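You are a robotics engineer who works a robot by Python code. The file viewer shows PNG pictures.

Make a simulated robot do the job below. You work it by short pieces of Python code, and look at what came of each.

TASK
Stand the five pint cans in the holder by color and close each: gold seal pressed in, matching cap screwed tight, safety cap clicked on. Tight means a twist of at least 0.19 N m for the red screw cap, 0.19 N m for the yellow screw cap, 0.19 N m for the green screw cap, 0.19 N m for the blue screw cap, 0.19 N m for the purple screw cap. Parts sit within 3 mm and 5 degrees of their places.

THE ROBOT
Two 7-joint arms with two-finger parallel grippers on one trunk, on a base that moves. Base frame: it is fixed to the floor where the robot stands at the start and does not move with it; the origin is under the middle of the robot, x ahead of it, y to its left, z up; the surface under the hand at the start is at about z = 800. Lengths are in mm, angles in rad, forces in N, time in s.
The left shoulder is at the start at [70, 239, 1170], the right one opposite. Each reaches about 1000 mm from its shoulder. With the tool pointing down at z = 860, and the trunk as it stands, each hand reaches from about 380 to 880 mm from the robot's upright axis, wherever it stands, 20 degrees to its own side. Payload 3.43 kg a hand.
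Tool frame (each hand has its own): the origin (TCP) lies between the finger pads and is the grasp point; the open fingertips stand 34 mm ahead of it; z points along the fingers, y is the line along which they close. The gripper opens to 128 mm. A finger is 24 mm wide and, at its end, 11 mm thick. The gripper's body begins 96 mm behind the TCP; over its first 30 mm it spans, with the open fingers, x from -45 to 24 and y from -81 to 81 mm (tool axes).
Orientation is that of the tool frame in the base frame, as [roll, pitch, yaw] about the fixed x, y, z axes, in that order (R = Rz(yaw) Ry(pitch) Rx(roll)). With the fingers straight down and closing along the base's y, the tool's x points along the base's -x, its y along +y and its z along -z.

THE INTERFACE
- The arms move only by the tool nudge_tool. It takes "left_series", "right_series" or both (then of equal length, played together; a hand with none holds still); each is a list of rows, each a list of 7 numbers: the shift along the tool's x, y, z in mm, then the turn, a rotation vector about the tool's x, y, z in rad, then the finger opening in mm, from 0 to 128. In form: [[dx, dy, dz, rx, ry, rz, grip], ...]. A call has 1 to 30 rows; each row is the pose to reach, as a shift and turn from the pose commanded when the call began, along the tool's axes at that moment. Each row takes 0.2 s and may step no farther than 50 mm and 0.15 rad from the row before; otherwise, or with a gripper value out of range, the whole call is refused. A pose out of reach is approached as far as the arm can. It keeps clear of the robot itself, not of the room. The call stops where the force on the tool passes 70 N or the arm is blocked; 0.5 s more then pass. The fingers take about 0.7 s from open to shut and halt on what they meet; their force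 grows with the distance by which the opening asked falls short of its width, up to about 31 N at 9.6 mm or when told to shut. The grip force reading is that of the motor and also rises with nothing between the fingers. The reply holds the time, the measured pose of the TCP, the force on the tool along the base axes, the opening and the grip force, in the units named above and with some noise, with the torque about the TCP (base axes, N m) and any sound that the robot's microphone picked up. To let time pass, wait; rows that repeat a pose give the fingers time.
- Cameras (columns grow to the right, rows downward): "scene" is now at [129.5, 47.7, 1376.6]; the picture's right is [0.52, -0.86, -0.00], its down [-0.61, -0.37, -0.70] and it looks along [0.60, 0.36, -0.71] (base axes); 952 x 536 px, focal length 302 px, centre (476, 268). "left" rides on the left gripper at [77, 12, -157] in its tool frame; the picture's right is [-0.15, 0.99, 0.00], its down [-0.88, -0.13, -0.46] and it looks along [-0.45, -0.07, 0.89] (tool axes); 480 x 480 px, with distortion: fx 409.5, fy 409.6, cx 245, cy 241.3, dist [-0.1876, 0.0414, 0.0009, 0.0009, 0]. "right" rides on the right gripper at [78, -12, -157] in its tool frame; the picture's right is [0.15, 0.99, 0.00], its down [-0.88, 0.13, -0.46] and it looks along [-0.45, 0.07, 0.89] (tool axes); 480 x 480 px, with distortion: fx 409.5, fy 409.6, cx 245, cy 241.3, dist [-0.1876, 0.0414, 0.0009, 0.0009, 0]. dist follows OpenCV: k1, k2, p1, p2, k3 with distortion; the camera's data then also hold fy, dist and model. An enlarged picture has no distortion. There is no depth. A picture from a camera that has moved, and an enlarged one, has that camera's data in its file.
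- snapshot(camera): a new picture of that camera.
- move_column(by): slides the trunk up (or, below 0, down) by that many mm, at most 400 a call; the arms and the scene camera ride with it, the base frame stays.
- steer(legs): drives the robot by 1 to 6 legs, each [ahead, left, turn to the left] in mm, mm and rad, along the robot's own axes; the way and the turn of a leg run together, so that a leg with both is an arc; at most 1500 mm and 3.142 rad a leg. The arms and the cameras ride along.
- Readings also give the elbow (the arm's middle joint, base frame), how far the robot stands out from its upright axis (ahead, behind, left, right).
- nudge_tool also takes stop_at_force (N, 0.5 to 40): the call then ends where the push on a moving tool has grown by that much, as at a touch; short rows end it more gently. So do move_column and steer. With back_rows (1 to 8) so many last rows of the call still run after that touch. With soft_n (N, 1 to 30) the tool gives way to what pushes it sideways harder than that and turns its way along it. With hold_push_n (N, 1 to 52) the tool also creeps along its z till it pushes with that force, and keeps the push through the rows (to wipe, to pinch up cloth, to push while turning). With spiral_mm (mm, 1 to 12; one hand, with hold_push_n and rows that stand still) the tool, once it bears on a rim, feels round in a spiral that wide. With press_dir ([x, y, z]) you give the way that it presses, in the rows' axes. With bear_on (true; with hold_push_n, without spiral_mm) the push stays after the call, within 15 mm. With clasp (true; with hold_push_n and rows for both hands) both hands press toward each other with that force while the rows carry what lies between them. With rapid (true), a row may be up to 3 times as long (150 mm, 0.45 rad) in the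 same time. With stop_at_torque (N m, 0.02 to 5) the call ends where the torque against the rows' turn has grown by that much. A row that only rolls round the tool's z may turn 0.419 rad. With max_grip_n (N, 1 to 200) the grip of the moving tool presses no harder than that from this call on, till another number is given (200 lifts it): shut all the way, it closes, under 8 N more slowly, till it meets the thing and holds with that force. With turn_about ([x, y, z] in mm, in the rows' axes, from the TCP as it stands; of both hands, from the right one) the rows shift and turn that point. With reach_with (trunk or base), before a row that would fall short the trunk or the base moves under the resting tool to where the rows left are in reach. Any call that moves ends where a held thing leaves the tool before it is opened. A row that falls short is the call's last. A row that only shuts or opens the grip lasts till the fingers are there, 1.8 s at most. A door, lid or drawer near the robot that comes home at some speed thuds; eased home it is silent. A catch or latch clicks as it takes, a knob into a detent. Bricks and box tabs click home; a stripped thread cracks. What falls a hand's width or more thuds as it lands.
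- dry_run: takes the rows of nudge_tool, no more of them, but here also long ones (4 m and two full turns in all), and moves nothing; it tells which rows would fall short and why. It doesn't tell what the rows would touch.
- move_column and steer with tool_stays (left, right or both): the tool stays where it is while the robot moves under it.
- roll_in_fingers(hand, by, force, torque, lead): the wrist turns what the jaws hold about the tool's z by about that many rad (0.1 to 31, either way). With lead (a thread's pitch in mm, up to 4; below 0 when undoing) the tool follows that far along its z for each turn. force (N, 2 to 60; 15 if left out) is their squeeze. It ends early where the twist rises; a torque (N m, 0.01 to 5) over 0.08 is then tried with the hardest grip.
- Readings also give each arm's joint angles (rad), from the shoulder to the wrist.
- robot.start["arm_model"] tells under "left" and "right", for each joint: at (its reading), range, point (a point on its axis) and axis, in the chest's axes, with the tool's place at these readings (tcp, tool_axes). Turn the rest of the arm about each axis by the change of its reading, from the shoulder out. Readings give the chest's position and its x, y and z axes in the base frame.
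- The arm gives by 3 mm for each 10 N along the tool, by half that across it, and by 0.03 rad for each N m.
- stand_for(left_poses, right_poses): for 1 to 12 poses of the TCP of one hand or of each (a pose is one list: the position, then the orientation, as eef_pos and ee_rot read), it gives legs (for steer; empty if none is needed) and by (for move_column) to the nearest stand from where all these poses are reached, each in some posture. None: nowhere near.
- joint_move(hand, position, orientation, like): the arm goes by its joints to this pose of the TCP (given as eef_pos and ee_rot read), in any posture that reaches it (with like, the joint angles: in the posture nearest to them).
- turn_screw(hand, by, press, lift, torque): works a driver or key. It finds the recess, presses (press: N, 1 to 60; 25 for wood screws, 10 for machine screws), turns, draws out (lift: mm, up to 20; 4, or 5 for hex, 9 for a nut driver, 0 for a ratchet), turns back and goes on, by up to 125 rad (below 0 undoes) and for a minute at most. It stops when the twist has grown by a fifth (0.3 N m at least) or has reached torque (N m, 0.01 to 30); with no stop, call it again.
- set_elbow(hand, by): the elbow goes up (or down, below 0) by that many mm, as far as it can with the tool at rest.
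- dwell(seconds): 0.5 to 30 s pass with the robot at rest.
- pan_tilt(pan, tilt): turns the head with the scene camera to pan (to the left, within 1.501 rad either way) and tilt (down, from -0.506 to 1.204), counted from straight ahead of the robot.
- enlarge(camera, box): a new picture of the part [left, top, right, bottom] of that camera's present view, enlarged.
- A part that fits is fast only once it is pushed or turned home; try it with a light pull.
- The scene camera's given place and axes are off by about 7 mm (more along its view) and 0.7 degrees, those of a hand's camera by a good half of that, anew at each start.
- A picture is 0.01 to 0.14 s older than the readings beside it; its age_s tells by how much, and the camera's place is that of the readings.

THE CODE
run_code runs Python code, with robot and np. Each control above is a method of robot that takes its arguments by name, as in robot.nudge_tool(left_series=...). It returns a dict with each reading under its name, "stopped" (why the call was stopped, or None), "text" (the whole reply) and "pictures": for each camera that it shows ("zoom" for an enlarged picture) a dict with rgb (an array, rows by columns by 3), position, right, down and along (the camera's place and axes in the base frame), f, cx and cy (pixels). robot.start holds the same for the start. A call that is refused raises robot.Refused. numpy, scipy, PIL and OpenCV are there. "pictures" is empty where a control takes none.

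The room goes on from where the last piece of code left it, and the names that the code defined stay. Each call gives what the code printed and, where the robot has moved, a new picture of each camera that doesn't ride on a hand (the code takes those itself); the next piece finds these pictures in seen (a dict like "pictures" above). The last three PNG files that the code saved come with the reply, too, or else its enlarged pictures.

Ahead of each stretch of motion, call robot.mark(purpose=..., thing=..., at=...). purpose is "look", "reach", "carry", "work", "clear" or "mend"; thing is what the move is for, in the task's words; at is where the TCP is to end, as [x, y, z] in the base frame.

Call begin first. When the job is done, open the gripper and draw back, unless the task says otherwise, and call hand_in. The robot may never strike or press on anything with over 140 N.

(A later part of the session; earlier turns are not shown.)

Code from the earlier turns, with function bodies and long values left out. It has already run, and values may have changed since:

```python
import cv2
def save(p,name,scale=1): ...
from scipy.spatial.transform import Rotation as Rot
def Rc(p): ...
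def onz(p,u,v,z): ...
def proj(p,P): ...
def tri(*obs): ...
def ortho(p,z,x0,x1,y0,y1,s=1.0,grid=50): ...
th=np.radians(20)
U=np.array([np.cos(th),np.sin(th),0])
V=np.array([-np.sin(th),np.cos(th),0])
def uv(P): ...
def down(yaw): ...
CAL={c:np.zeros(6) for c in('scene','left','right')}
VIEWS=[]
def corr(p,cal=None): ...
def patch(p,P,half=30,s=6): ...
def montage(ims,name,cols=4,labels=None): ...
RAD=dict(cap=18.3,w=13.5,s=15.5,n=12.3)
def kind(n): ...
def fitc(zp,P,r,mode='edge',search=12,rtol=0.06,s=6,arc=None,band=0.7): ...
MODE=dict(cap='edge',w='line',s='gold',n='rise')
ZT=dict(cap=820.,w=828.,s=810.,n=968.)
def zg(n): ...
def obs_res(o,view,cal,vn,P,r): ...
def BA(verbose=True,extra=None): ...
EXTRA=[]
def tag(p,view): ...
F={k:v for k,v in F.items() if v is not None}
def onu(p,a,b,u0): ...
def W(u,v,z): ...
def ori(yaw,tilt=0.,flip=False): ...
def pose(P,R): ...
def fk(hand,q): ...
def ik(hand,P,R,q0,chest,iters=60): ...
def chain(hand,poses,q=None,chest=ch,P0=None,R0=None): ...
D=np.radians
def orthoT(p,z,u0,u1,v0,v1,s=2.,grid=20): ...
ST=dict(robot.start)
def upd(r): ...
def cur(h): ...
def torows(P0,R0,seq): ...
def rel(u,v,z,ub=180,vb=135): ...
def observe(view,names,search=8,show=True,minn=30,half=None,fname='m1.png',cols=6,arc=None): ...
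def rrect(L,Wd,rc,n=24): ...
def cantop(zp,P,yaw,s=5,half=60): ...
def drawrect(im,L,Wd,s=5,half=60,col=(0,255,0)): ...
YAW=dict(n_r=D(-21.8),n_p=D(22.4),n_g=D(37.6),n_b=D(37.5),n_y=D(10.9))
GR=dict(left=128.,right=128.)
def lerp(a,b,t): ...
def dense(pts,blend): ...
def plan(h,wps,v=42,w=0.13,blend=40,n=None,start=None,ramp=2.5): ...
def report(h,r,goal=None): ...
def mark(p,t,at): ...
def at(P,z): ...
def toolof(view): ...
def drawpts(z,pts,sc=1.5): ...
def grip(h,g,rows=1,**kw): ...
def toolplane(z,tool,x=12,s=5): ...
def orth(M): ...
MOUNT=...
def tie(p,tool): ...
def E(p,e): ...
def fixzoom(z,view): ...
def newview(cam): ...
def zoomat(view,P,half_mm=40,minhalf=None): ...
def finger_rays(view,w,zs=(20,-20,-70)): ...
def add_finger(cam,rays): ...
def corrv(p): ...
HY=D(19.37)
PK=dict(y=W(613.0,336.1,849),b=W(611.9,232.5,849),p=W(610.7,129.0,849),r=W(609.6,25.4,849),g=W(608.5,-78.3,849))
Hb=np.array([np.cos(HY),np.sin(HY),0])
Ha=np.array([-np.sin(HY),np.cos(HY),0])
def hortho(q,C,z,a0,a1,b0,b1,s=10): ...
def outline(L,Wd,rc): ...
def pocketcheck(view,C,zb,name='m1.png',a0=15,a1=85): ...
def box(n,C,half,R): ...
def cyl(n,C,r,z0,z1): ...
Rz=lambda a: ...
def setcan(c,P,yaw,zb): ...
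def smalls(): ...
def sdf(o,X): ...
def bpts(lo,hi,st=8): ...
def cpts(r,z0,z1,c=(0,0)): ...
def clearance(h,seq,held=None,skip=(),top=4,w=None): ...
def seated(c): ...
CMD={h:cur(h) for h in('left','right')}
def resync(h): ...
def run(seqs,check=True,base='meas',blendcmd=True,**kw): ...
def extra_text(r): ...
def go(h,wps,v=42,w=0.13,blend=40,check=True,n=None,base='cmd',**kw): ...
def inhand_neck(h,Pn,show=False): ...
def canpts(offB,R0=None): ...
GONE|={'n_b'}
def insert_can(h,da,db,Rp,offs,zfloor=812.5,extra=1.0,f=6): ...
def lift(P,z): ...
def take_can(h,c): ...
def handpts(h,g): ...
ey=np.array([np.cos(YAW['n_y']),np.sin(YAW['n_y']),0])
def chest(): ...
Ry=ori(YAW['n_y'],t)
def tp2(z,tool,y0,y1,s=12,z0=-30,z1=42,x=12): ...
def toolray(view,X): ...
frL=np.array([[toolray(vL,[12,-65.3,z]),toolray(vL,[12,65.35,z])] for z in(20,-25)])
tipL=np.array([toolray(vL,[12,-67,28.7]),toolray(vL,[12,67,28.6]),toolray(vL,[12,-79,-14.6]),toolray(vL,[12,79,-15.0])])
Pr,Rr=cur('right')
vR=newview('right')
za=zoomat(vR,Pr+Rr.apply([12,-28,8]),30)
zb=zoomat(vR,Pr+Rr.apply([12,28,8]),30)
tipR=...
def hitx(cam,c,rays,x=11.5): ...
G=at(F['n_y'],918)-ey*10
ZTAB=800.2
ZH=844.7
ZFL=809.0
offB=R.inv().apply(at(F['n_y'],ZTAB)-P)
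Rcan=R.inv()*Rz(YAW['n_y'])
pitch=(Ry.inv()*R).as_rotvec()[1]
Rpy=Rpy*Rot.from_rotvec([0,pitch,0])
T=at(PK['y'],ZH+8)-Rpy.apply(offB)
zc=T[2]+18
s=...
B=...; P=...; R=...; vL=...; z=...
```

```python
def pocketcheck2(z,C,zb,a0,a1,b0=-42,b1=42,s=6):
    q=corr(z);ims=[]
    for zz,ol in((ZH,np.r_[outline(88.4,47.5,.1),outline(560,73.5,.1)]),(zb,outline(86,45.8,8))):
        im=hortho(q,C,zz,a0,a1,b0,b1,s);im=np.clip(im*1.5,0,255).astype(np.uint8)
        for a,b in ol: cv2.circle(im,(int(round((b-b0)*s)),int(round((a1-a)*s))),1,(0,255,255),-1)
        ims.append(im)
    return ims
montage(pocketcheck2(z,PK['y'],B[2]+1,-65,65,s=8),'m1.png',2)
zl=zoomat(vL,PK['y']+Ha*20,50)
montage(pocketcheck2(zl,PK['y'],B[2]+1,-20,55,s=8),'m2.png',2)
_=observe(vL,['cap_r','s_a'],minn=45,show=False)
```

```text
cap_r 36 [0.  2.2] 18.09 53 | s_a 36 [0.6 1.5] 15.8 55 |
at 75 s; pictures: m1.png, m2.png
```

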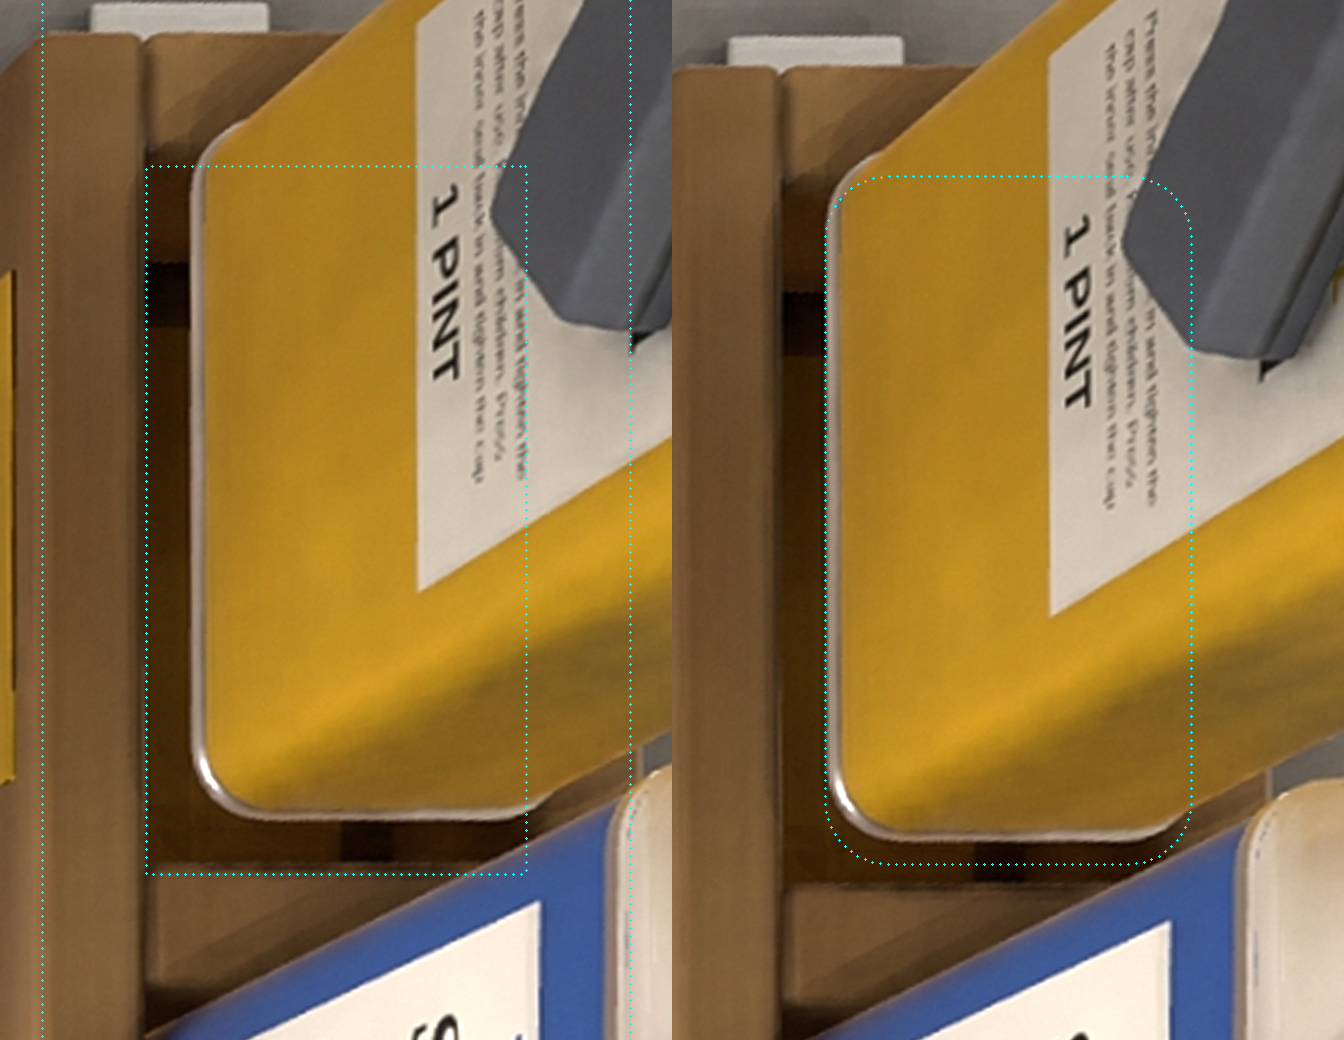

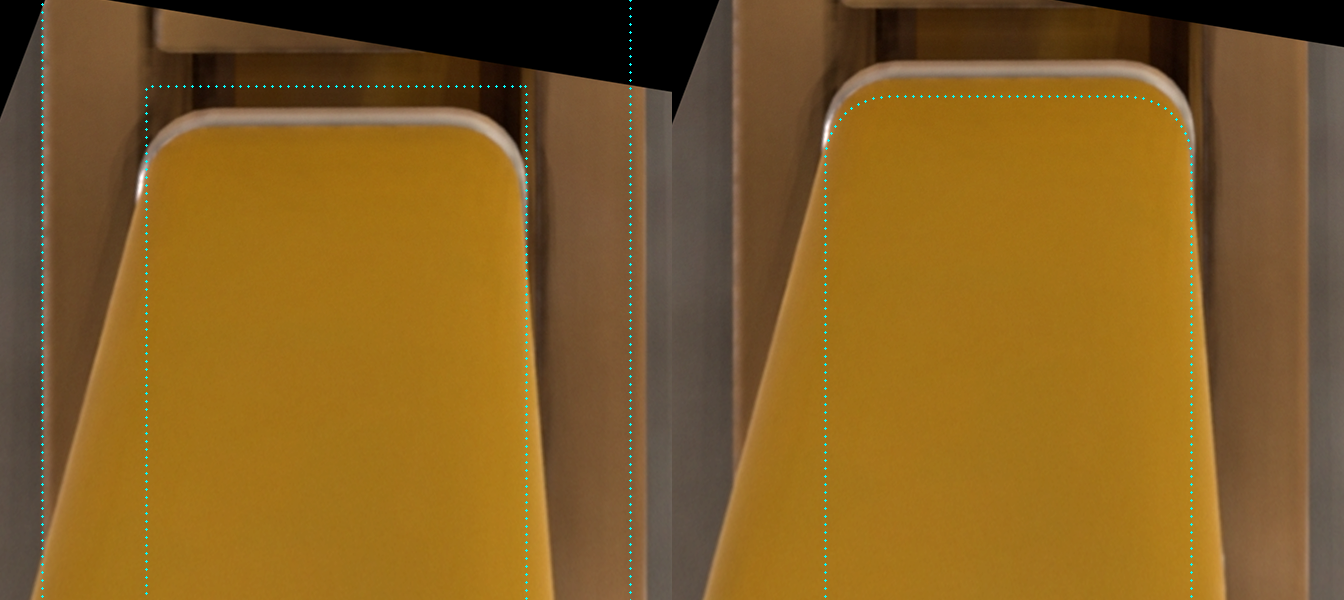

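```python
def insert_can(h,da,db,Rp,offs,zfloor=809,extra=1.5,f=6):
    P,R=cur(h);B=P+R.apply(offs)+Ha*da+Hb*db
    tcp=lambda z:at(B,z)-Rp.apply(offs)
    z0=B[2];zs=[max(ZH+3.5,z0-3),ZH+2,ZH-.5,ZH-4]+list(np.arange(ZH-9,zfloor+5,-5))+[zfloor+3,zfloor+1.5,zfloor,zfloor-extra]
    return run({h:[(tcp(z),Rp,GR[h]) for z in zs]},stop_at_force=f)
r=insert_can('left',-1.1,0.8,Rpy,offB);P,R=cur('left');print('bottom z',(P+R.apply(offB))[2])
```

```text
left: uvz [614.2 345.2 926.9] w 45.9 gf 30.6 F [-0.4, 0.3, -3.7] T [0.06, -0.02, 0.0] q [ 1.17  1.19 -1.5   2.18  1.75 -0.86 -0.78] elbow [ 408.  758. 1173.]
   err uvz [-1.  -2.4  1.3] rot(mrad) [1.  1.2 2.1]
   meas-cmd [-0.6 -0.2  0. ] [1.5 1.7 3. ]
rows 13 t 78.3 stopped stopped in row 13 (left hand): the force on the tool changed by as much as was asked; the commanded pose now lies on the row's line, as far along as the tool got
bottom z 808.7898918484863
at 78 s; pictures: scene
```

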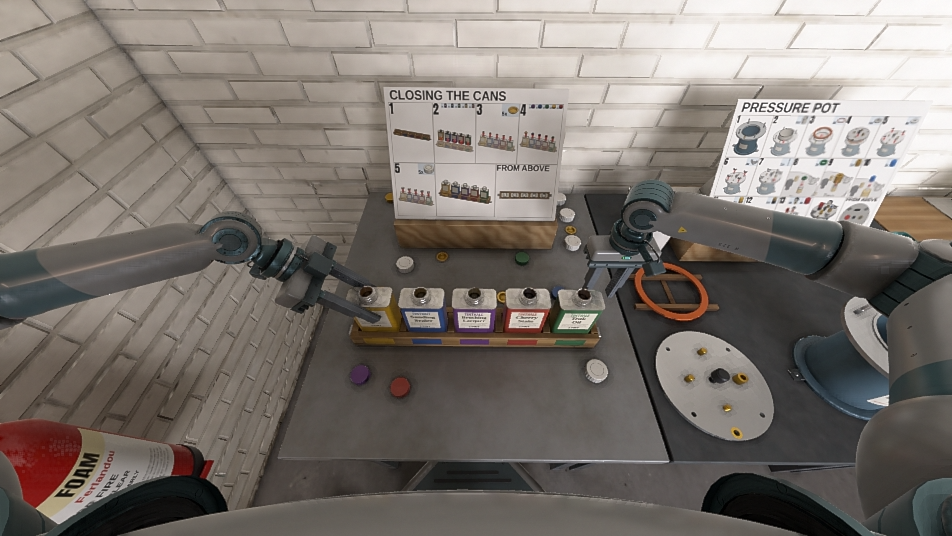

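```python
mark('clear','yellow can',at(PK['y'],1020))
r=grip('left',68);setcan('y',PK['y'],HY+D(90),ZFL)
vL=newview('left');vS=newview('scene');vR=newview('right')
_=observe(vS,[seated('y'),'n_B','n_P','n_R','n_G','s_d','w_l'],minn=50,show=False)
_=observe(vL,['cap_r','s_a'],minn=50,show=False)
_=observe(vR,['s_c'],minn=50,show=False)
a=zoomat(vL,F['n_Y']-[0,0,8],28);b=zoomat(vL,F['s_a'],22,20);c=zoomat(vR,F['s_c'],24)
montage([a['rgb'],b['rgb'],c['rgb']],'m1.png',3)
S=corr(vS);P=onz(S,389,197.5,ZT['cap']);print(uv(P));F['cap_y']=P
z=zoomat(vS,P,60);save(z,'c.png')
BA(['n_Y','n_B','n_P','n_R','n_G','s_c','s_d'])
```

```text
left: uvz [614.6 345.2 928.5] w 67.7 gf 0.0 F [0.1, 0.0, -0.1] T [0.04, 0.02, 0.0] q [ 1.17  1.19 -1.5   2.18  1.75 -0.86 -0.78] elbow [ 409.  758. 1178.]
stopped None
n_Y 39 [0.9 1.9] 12.24 61 | n_B 39 [0.3 0.3] 12.21 72 | n_P 39 [0.2 0.3] 12.2 71 | n_R 39 [0.4 0.3] 12.21 70 | n_G 39 [0.3 0.4] 12.21 71 | s_d 39 [0.2 0.5] 16.12 68 | w_l 39 [0.2 0.4] 13.5 72 | 
cap_r 38 [-1.1  0.4] 18.01 54 | s_a 38 [-1.8  1.1] 15.66 37 | 
s_c 40 [1.  0.9] 15.71 65 | 
[1075.13  406.72  814.28]
cost 130.4 nobs 405
scene [ 4.6   2.71 -3.  ] [-9.17  5.03  0.29] sd [0.86 0.96 0.97 1.47 1.53 1.42]
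left [0.67 0.72 4.4 ] [ 5.84  0.16 -6.5 ] sd [0.3  0.55 0.84 1.43 1.27 1.02]
right [-0.42 -5.78  6.87] [-2.21 -2.02  2.16] sd [0.17 0.53 0.79 0.91 0.84 1.02]
{'N': (960.3, 0.9), 'cap': (813.3, 0.8), 'n': (951.6, 0.9), 's': (805.5, 0.9), 'w': (818.5, 0.9)} {'cap': 18.63, 'n': 12.23, 's': 15.79, 'w': 13.49}
n_B [496.5  429.48 960.31] [0.3  0.31] [613.45 233.76]
n_G [599.87 134.79 960.31] [0.33 0.29] [609.8  -78.51]
n_P [530.62 331.99 960.31] [0.29 0.28] [612.17 130.49]
n_R [566.73 233.11 960.31] [0.29 0.27] [612.28  25.22]
n_Y [462.64 527.48 960.31] [0.44 0.46] [615.15 337.44]
s_c [707.71  83.47 805.5 ] [0.36 0.3 ] [ 693.58 -163.61]
s_d [707.97 491.11 805.5 ] [0.4  0.35] [833.24 219.35]
outliers [(('cap_r', 38), [-0.3, -0.1, -3.7])]
at 79 s; pictures: scene, m1.png, c.png
```

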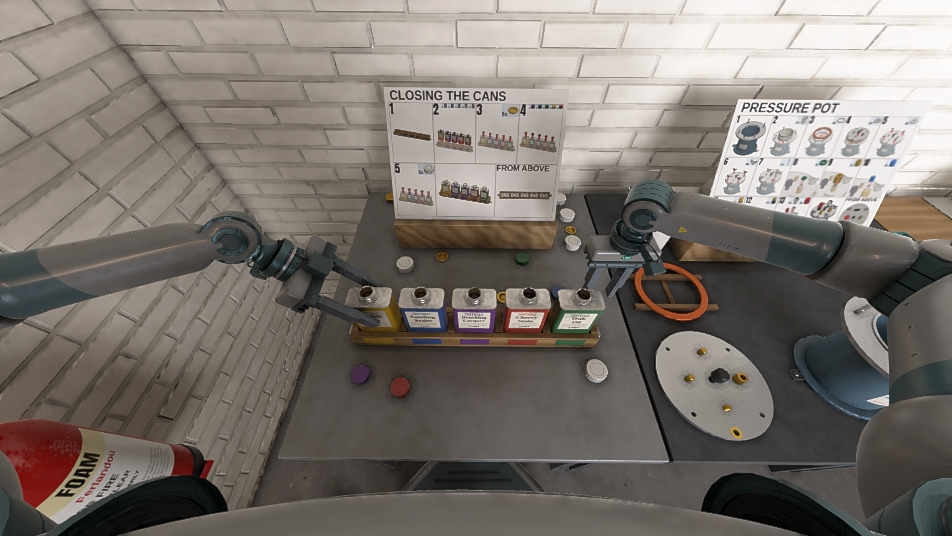

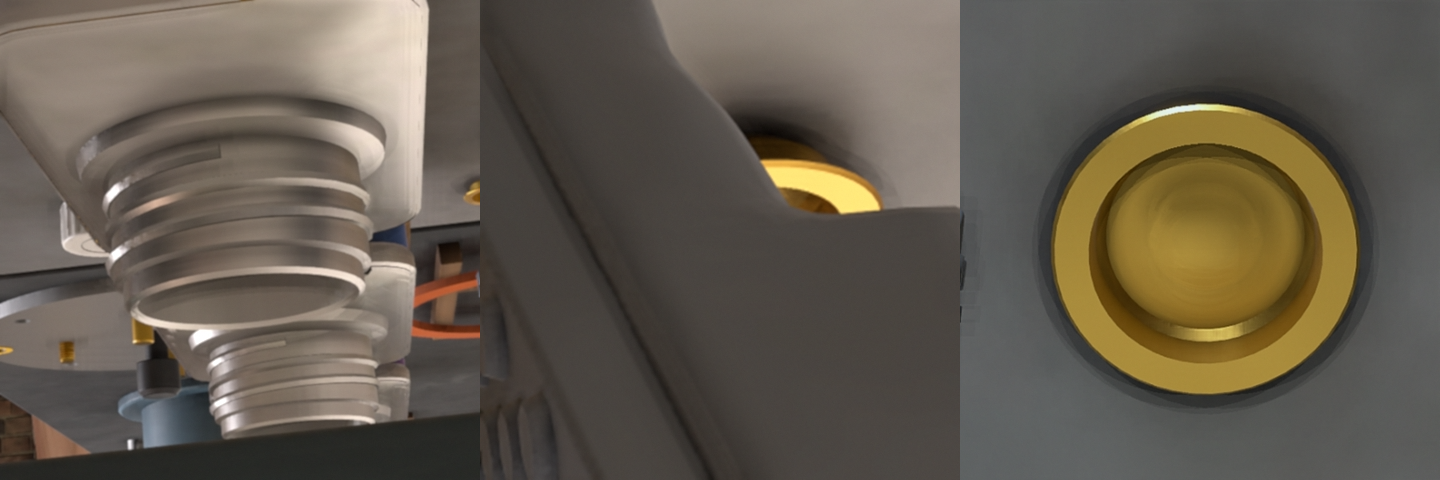

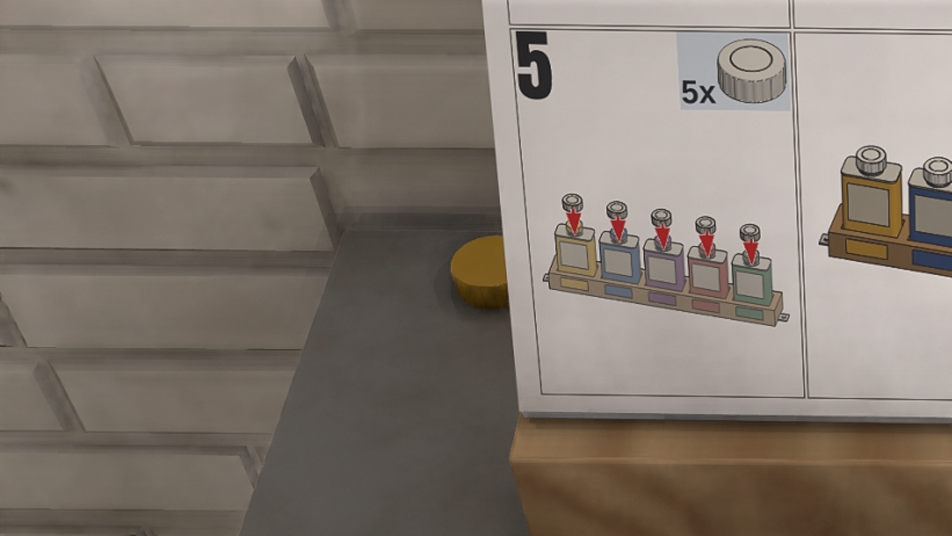

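```python
F['cap_y']=onz(corr(z),495,262,ZT['cap']);print(uv(F['cap_y']));smalls()
P,R=CMD['left']
sl=plan('left',[(P-R.apply([0,0,95])+[0,0,25],None,68),(W(730,330,1030),ori(th-D(25),D(10)),50),(at(F['s_d'],960),ori(th),46),lift(F['s_d'],846)],blend=[30,60,40],w=0.145,start=CMD['left'])
sr=plan('right',[(at(F['s_c'],846),ori(th))],v=15,start=CMD['right'])
sr=[(*CMD['right'],46)]*(len(sl)-len(sr))+sr
if clearance('left',sl)>6:
    mark('reach','gold seal',at(F['s_d'],836))
    r=run({'left':sl,'right':sr},base='cmd')
    vR=newview('right');oR=observe(vR,['s_c'],minn=50)
    P,R=cur('right');print('R seal in tool',R.inv().apply(oR['s_c']['c']-P))
    vL=newview('left');oL=observe(vL,['s_d','w_l'],minn=50,fname='m2.png')
    P,R=cur('left');print('L seal in tool',R.inv().apply(oL['s_d']['c']-P))
```

```text
[1079.4   398.65  813.26]
clear: [((9.9, 19), ('fingers', 's_d')), ((10.3, 0), ('fingers', 'can_y')), ((11.8, 19), ('fingers', 'table')), ((18.0, 1), ('fingers', 'neck_y'))]
left: uvz [833.4 219.8 848. ] w 46.5 gf 0.0 F [0.5, 0.2, 0.7] T [0.0, 0.0, 0.01] q [ 1.34  0.35 -1.64  1.38  1.38 -1.39  1.05] elbow [ 635.  492. 1154.]
   err uvz [0.2 0.4 2. ] rot(mrad) [-1.6 -0.   1.5]
   meas-cmd [0.2 0.4 1.6] [-1.3 -0.   1.2]
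right: uvz [ 692.1 -162.2  845.1] w 45.9 gf 0.0 F [0.7, 0.2, -0.2] T [-0.02, 0.01, -0.02] q [ 1.15  0.95 -1.48  1.97 -1.89  1.43 -2.1 ] elbow [ 493. -433. 1138.]
   err uvz [-1.5  1.4 -0.9] rot(mrad) [ 5.6  4.  -5.5]
   meas-cmd [-1.2  1.1 -0.7] [ 4.5  3.2 -4.4]
rows 20 t 84.1 stopped None
s_c 41 [-0.8  0.1] 15.67 66 | 
R seal in tool [-0.95 -1.28 39.59]
s_d 42 [-0.7 -0.1] 15.94 72 | w_l 42 [-0.8 -0.2] 13.5 72 | 
L seal in tool [ 0.91 -0.2  42.5 ]
at 84 s; pictures: scene, m1.png, m2.png
```

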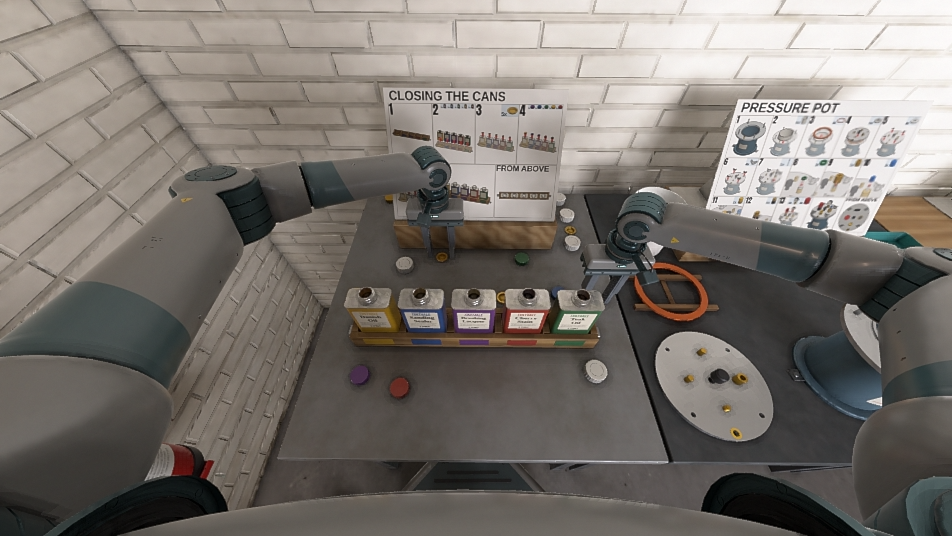

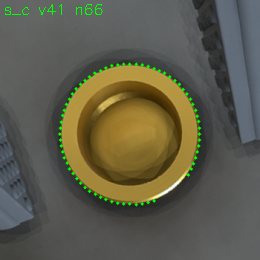

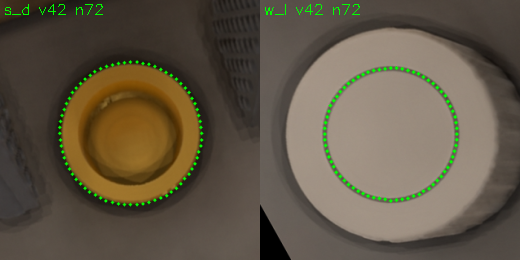

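```python
def descend(h,T,R,zs,f=3,g=None,**kw):
    return run({h:[(at(T,z),R,GR[h] if g is None else g) for z in zs]},stop_at_force=f,**kw)
mark('reach','gold seal',at(F['s_c'],835))
r=descend('right',oR['s_c']['c'],ori(th),[841,838,836,834.5,833,832,831,830],3)
vR=newview('right');oR=observe(vR,['s_c'],minn=50)
P,R=cur('right');print('R seal in tool',R.inv().apply(oR['s_c']['c']-P))
save(zoomat(vR,F['s_c'],45),'c.png',2)
```

```text
right: uvz [ 694.3 -162.8  833.4] w 46.0 gf 0.1 F [0.7, -1.0, 0.9] T [0.02, 0.02, 0.04] q [ 1.14  0.94 -1.48  1.95 -1.92  1.42 -2.11] elbow [ 494. -432. 1135.]
   err uvz [1.4 0.5 3.4] rot(mrad) [-2.6 -7.   1.5]
   meas-cmd [ 0.1  1.3 -0. ] [ 1.5 -3.1 -2.3]
rows 8 t 86.1 stopped stopped in row 7 (right hand): the force on the tool changed by as much as was asked; the commanded pose now lies on the row's line, as far along as the tool got
s_c 43 [-0.8 -0.1] 15.65 67 | 
R seal in tool [ 1.72 -0.56 27.89]
at 86 s; pictures: scene, m1.png, c.png
```

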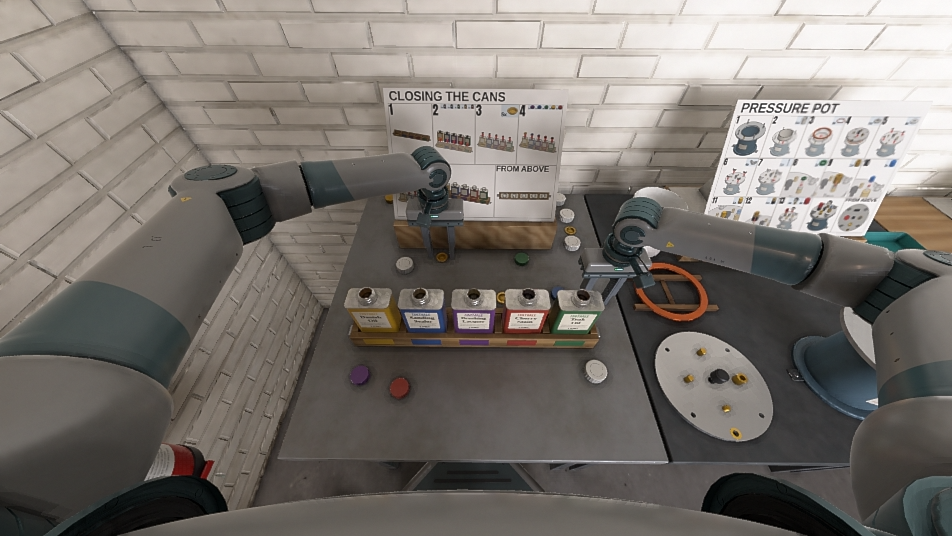

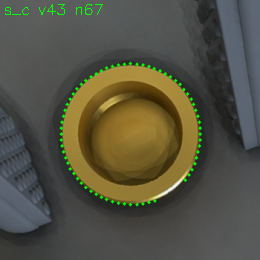

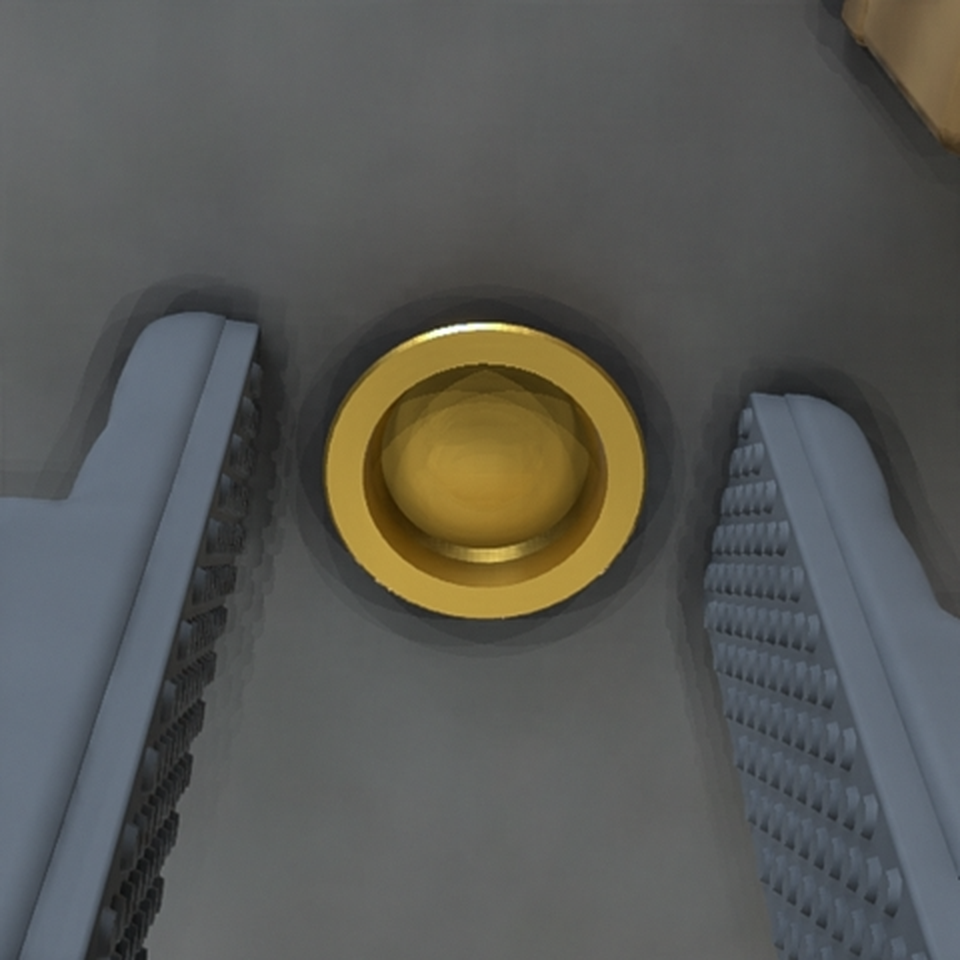

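```python
ZTAB=799.4;ZH=843.9;ZFL=808.2
r=upd(robot.nudge_tool(right_series=[[0,0,-0.8,0,0,0,40],[0,0,-0.8,0,0,0,0]],max_grip_n=20));GR['right']=0;report('right',r);extra_text(r)
CMD['right']=(CMD['right'][0]+[0,0,0.8],CMD['right'][1])
def held_circle(h,k,off0,show=False,search=4,r=None,arc=None,fname='m2.png'):
    "circle of a held part, level in the base frame, near tool offset off0"
    v=newview(h);P,R=cur(h);X=P+R.apply(off0);z=zoomat(v,X,RAD[k]*1.3+12)
    o=fitc(z,X,r or RAD[k],MODE[k],search=search,rtol=0.03,arc=arc);off=R.inv().apply(o['c']-P)
    print('held',k,'in tool',off,'r',round(o['r'],2),'n',o['n'],'rms',round(o['rms'],2))
    if show: montage([o['vis']],fname)
    return off,o,z
P,R=cur('right');offS,o,z=held_circle('right','s',R.inv().apply(F['s_c']-P));save(z,'c.png',2)
```

```text
right: uvz [ 695.3 -163.3  835.6] w 30.1 gf 17.9 F [-0.5, 0.0, 0.8] T [0.0, 0.03, -0.03] q [ 1.14  0.94 -1.48  1.95 -1.92  1.42 -2.11] elbow [ 494. -432. 1135.]
held s in tool [ 0.69  0.19 30.1 ] r 15.83 n 65 rms 0.11
at 87 s; pictures: scene, c.png
```

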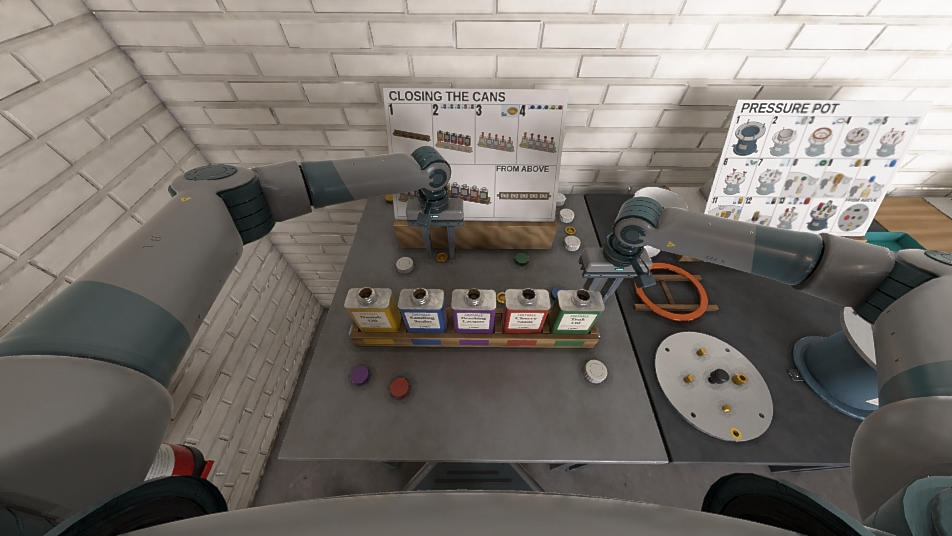

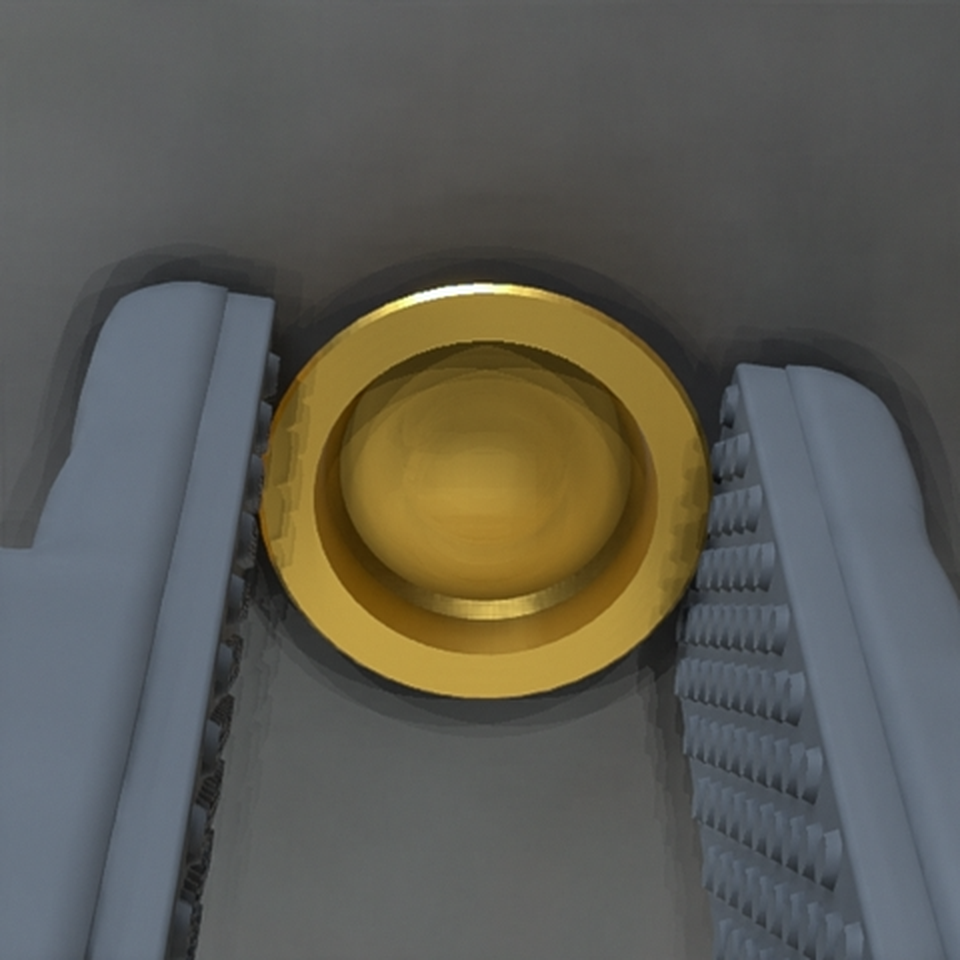

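```python
offS=np.array([1.6,0.1,28.1]);GONE|={'s_c'};smalls()
box('holder',at(PK['p'],(ZH+ZTAB)/2),[37,267,22.3],Rz(HY));box('table',W(742,0,ZTAB-20),[376,900,20],Rz(th))
for c in 'gbrpy': setcan(c,F['n_'+c.upper()],HY+D(90),ZFL-0.5)
Rd=ori(th)
def disc(r,z0,z1): return np.r_[cpts(r,z0,z1),cpts(r/2,z1,z1)]
def over(n,h_,off,R=None): return F[n]+[0,0,h_]-(R or Rd).apply(off)
T=over('n_G',28,offS);P=CMD['right'][0]
s=plan('right',[lift(P,T[2]+12),(T+[0,0,12],Rd),(T,Rd)],blend=[60,10],start=CMD['right'])
if clearance('right',s,disc(15.6,28,34.5),w=31,skip=('table',))>6:
    mark('carry','gold seal',over('n_G',1,offS))
    r=run({'right':s},base='cmd')
    off,o,z=held_circle('right','s',offS);vR=VIEWS[-1]
    z=zoomat(vR,F['n_G'],40);save(z,'c.png',2)
    o=fitc(z,F['n_G'],RAD['n'],'rise',search=4,rtol=0.0,arc=(th+np.pi-1.1,th+np.pi+1.1));montage([o['vis']],'m1.png')
    P,R=cur('right');print('neck',uv(o['c']-F['n_G']),o['r'],o['n'],'seal-neck',uv(P+R.apply(offS)-o['c']))
```

```text
clear: [((21.2, 9), ('held', 'neck_g')), ((21.7, 9), ('fingers', 'neck_g')), ((35.6, 0), ('fingers', 'cap_b')), ((36.3, 0), ('fingers', 'holder'))]
right: uvz [ 612.8  -77.4 1018. ] w 30.1 gf 18.4 F [-0.3, 0.7, -0.5] T [0.02, 0.03, 0.01] q [ 1.42  0.85 -1.35  2.33 -1.57  1.71 -1.67] elbow [ 544. -407. 1207.]
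   err uvz [1.4 1.3 1.6] rot(mrad) [ 2.6 -1.   1.5]
   meas-cmd [1.1 1.  1.3] [ 2.1 -0.8  1.2]
rows 10 t 89.5 stopped None
held s in tool [ 1.47  0.15 28.1 ] r 15.46 n 56 rms 0.08
neck [0.26 0.55 0.  ] 12.162646135546893 60 seal-neck [ 1.17  0.78 29.59]
at 90 s; pictures: scene, c.png, m1.png
```

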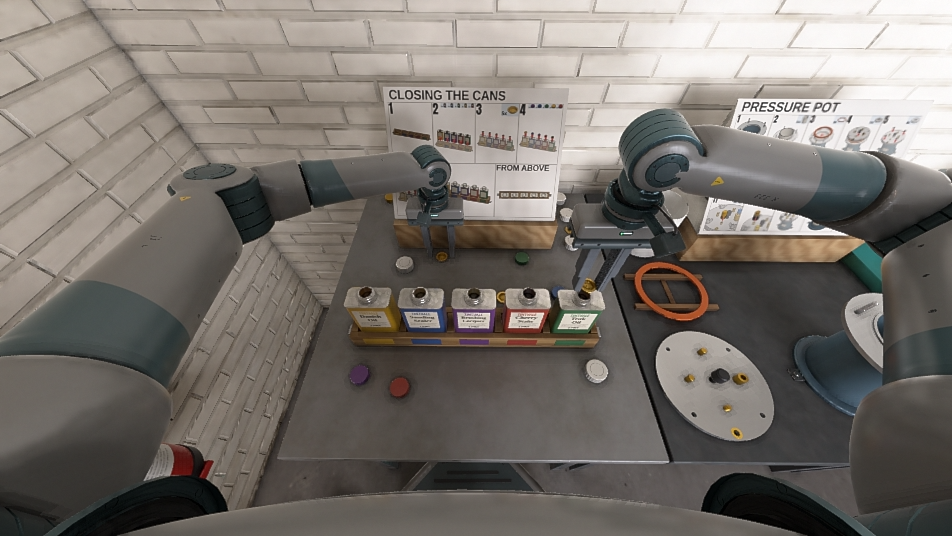

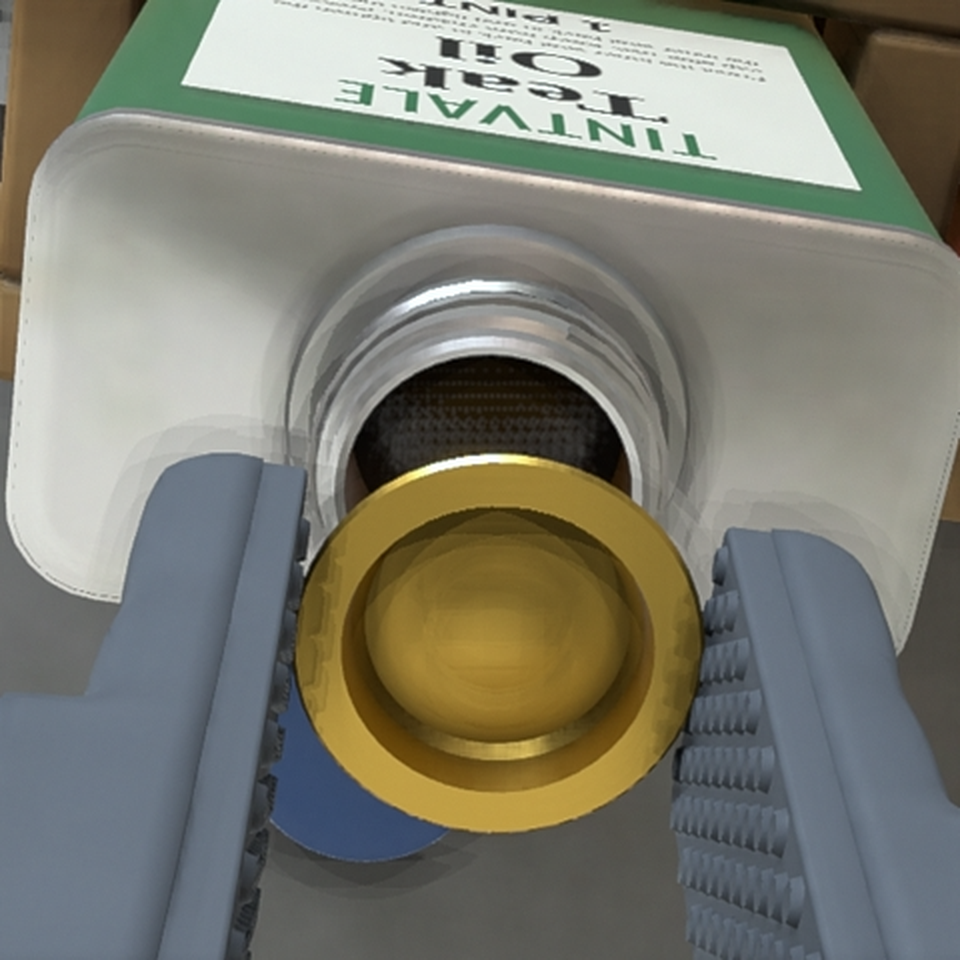

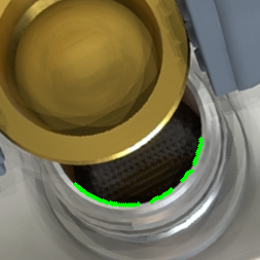

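```python
co=run.__code__;run.__code__=co.replace(co_consts=tuple(0.1 if (isinstance(c,float) and c==0.2) else c for c in co.co_consts))
nk=o['c'].copy()
for dz in(-17,-18,-19):
    oc=fitc(z,nk+[0,0,dz],19.3,'edge',search=2,rtol=0.06,arc=(th+np.pi-1.5,th+np.pi+1.5));print(dz,uv(oc['c']-nk),oc['r'],oc['n'])
vis0=oc['vis']
T=(nk+F['n_G'])/2+[0,0,9.5]-Rd.apply(offS)
r=go('right',[(T,Rd)],v=12)
vR=newview('right');z=zoomat(vR,F['n_G'],40);save(z,'c.png',2)
oc=fitc(z,F['n_G']+[0,0,-18],19.3,'edge',search=3,rtol=0.06,arc=(th+np.pi-1.5,th+np.pi+1.5));montage([vis0,oc['vis']],'m1.png')
P,R=cur('right');print(uv(oc['c']-F['n_G']),oc['r'],oc['n'],'seal-collar',uv(P+R.apply(offS)-oc['c']))
```

```text
-17 [  0.08  -0.33 -17.  ] 18.30186607893259 60
-18 [  0.61   0.14 -18.  ] 18.08443275249872 50
-19 [  0.94   0.21 -19.  ] 18.148921795531976 52
right: uvz [612.6 -78.1 998.5] w 30.1 gf 17.9 F [-0.6, 0.2, 0.9] T [0.01, 0.0, 0.04] q [ 1.38  0.85 -1.37  2.33 -1.62  1.7  -1.68] elbow [ 541. -407. 1196.]
   err uvz [1.1 0.2 0.6] rot(mrad) [ 2.6 -1.   1.5]
   meas-cmd [1.  0.2 0.5] [ 2.3 -0.9  1.4]
rows 4 t 91.0 stopped None
[  0.52  -0.6  -18.  ] 17.77101732296745 52 seal-collar [ 0.73  1.14 28.09]
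at 91 s; pictures: scene, c.png, m1.png
```

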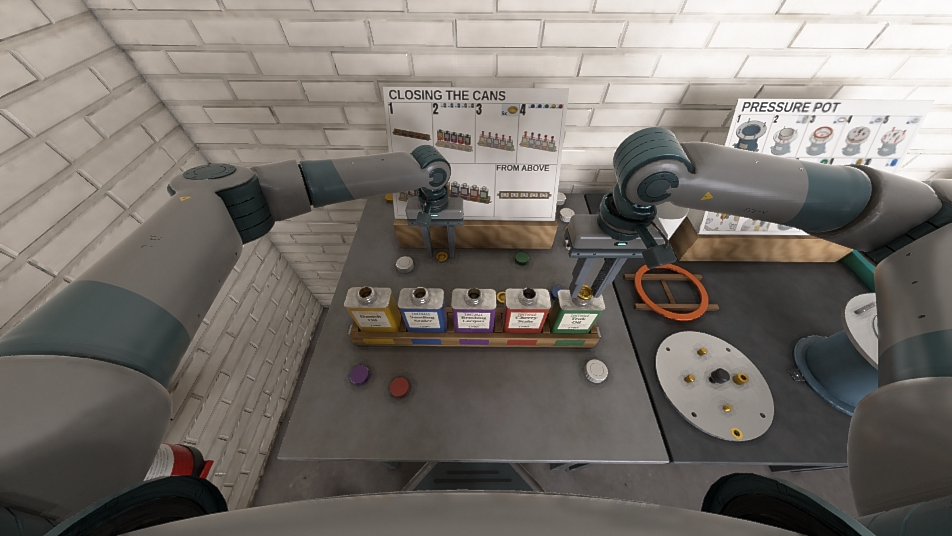

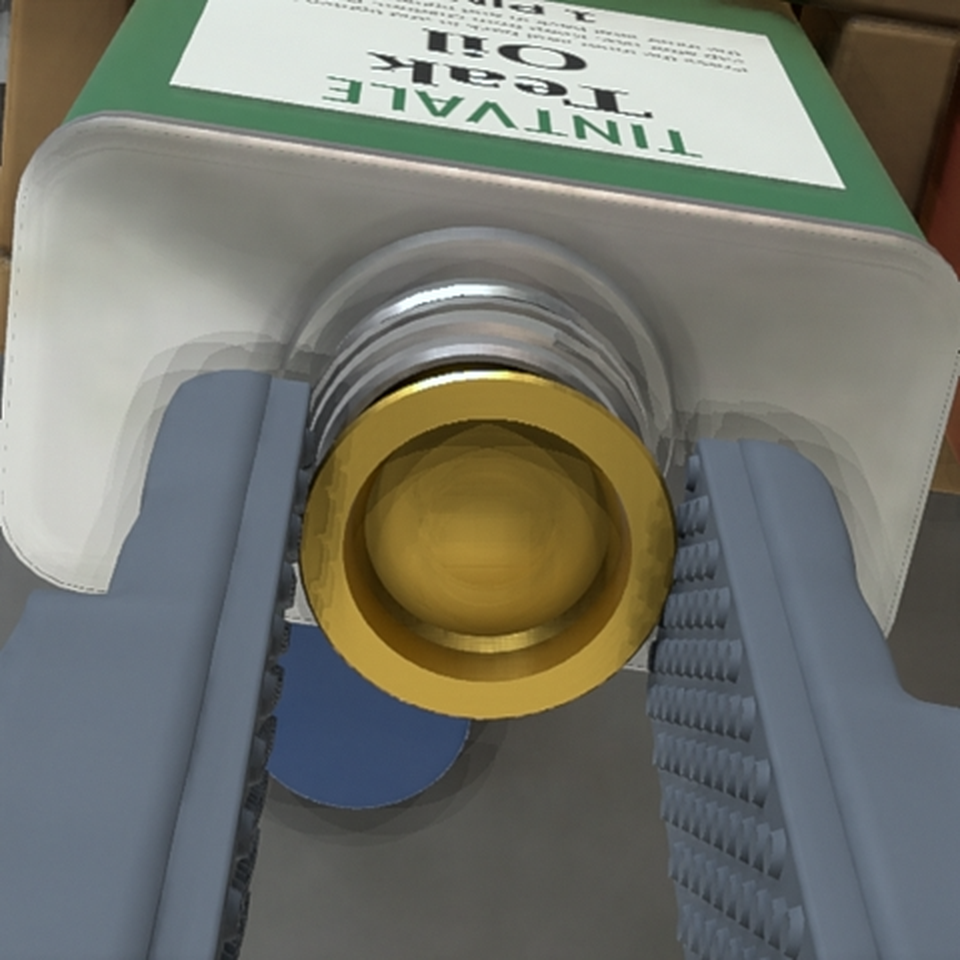

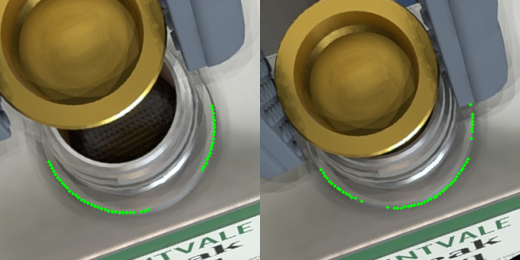

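```python
mark('work','gold seal',over('n_G',1,offS))
P,R=cur('right');T=P-U*1.0-V*0.9
r=descend('right',T,R,[P[2]-2,P[2]-3.5,P[2]-5,P[2]-6.5,P[2]-8,P[2]-9.5,P[2]-11],4)
P,R=cur('right');print('flange top above lip',(P+R.apply(offS)-F['n_G'])[2])
off,o,z=held_circle('right','s',offS);save(z,'c.png',2)
```

```text
right: uvz [611.5 -78.5 991.7] w 30.1 gf 18.6 F [0.1, 0.8, -0.1] T [0.01, -0.03, 0.01] q [ 1.37  0.86 -1.38  2.34 -1.64  1.69 -1.68] elbow [ 536. -408. 1193.]
   err uvz [-0.1  0.6  4.2] rot(mrad) [0. 0. 0.]
   meas-cmd [0.8 0.7 0. ] [ 2.1 -0.8  1.2]
rows 7 t 92.9 stopped stopped in row 7 (right hand): the force on the tool changed by as much as was asked; the commanded pose now lies on the row's line, as far along as the tool got
flange top above lip 3.2884632771241513
held s in tool [ 1.56  0.11 28.1 ] r 15.5 n 65 rms 0.1
at 93 s; pictures: scene, c.png
```

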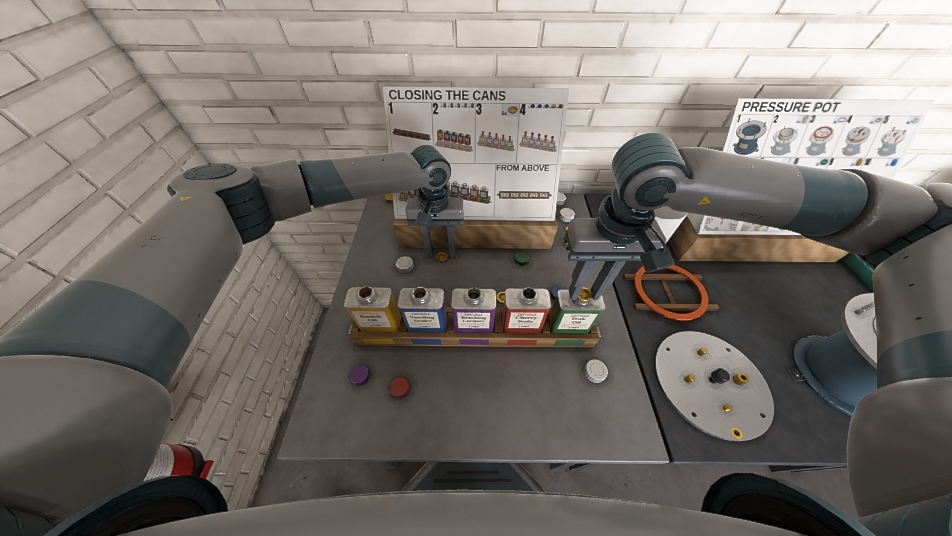

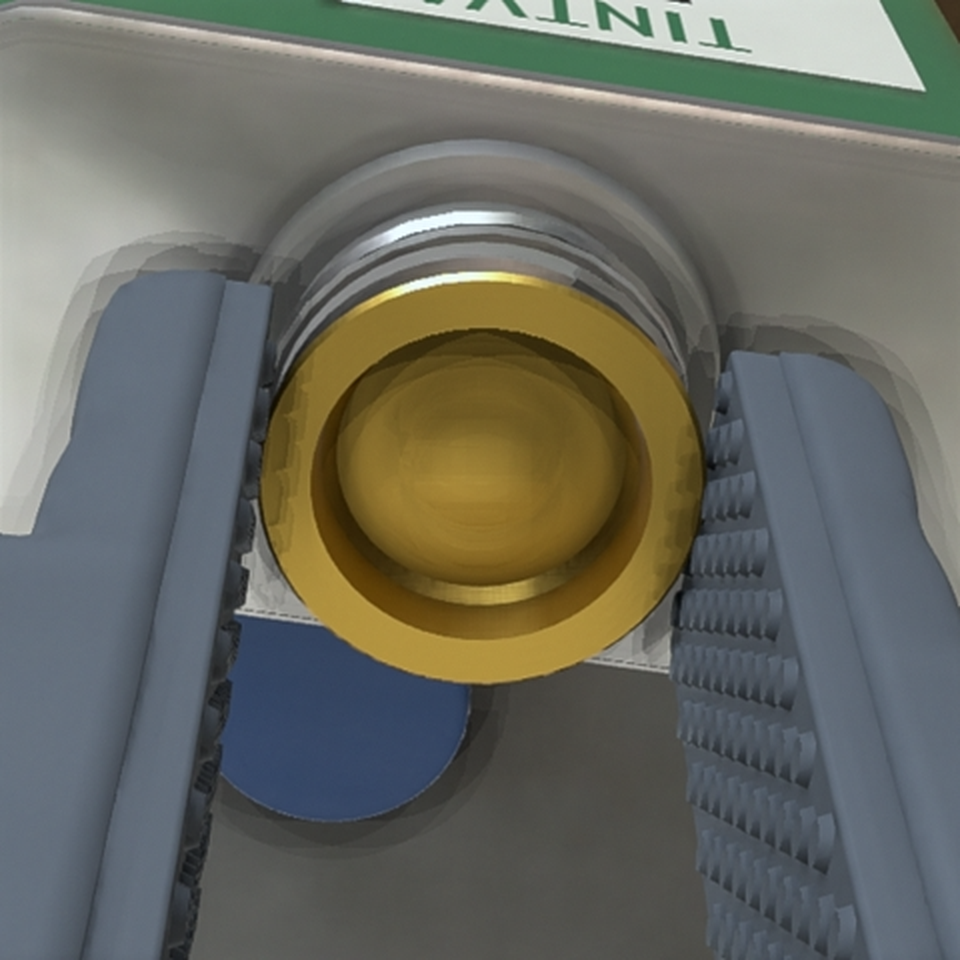

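```python
def push(h,n,rows=8,**kw):
    P0,_=cur(h)
    r=upd(robot.nudge_tool(**{h+'_series':[[0,0,0,0,0,0,float(GR[h])]]*rows},hold_push_n=n,**kw));report(h,r);print('moved',uv(cur(h)[0]-P0),'t',r['time_s'],'stopped',r['stopped']);extra_text(r);return r
r=push('right',20,8)
P,R=cur('right');print('flange top above lip',(P+R.apply(offS)-F['n_G'])[2])
off,o,z=held_circle('right','s',offS);save(z,'c.png',2)
```

```text
right: uvz [611.5 -78.5 991.6] w 30.1 gf 18.1 F [-1.6, -1.1, 21.4] T [-0.12, 0.08, -0.02] q [ 1.37  0.86 -1.38  2.33 -1.65  1.69 -1.68] elbow [ 537. -408. 1193.]
moved [ 0.   0.  -0.1] t 94.6 stopped None
flange top above lip 3.185086177059816
held s in tool [ 1.57  0.1  28.1 ] r 15.5 n 65 rms 0.1
at 95 s; pictures: scene, c.png
```

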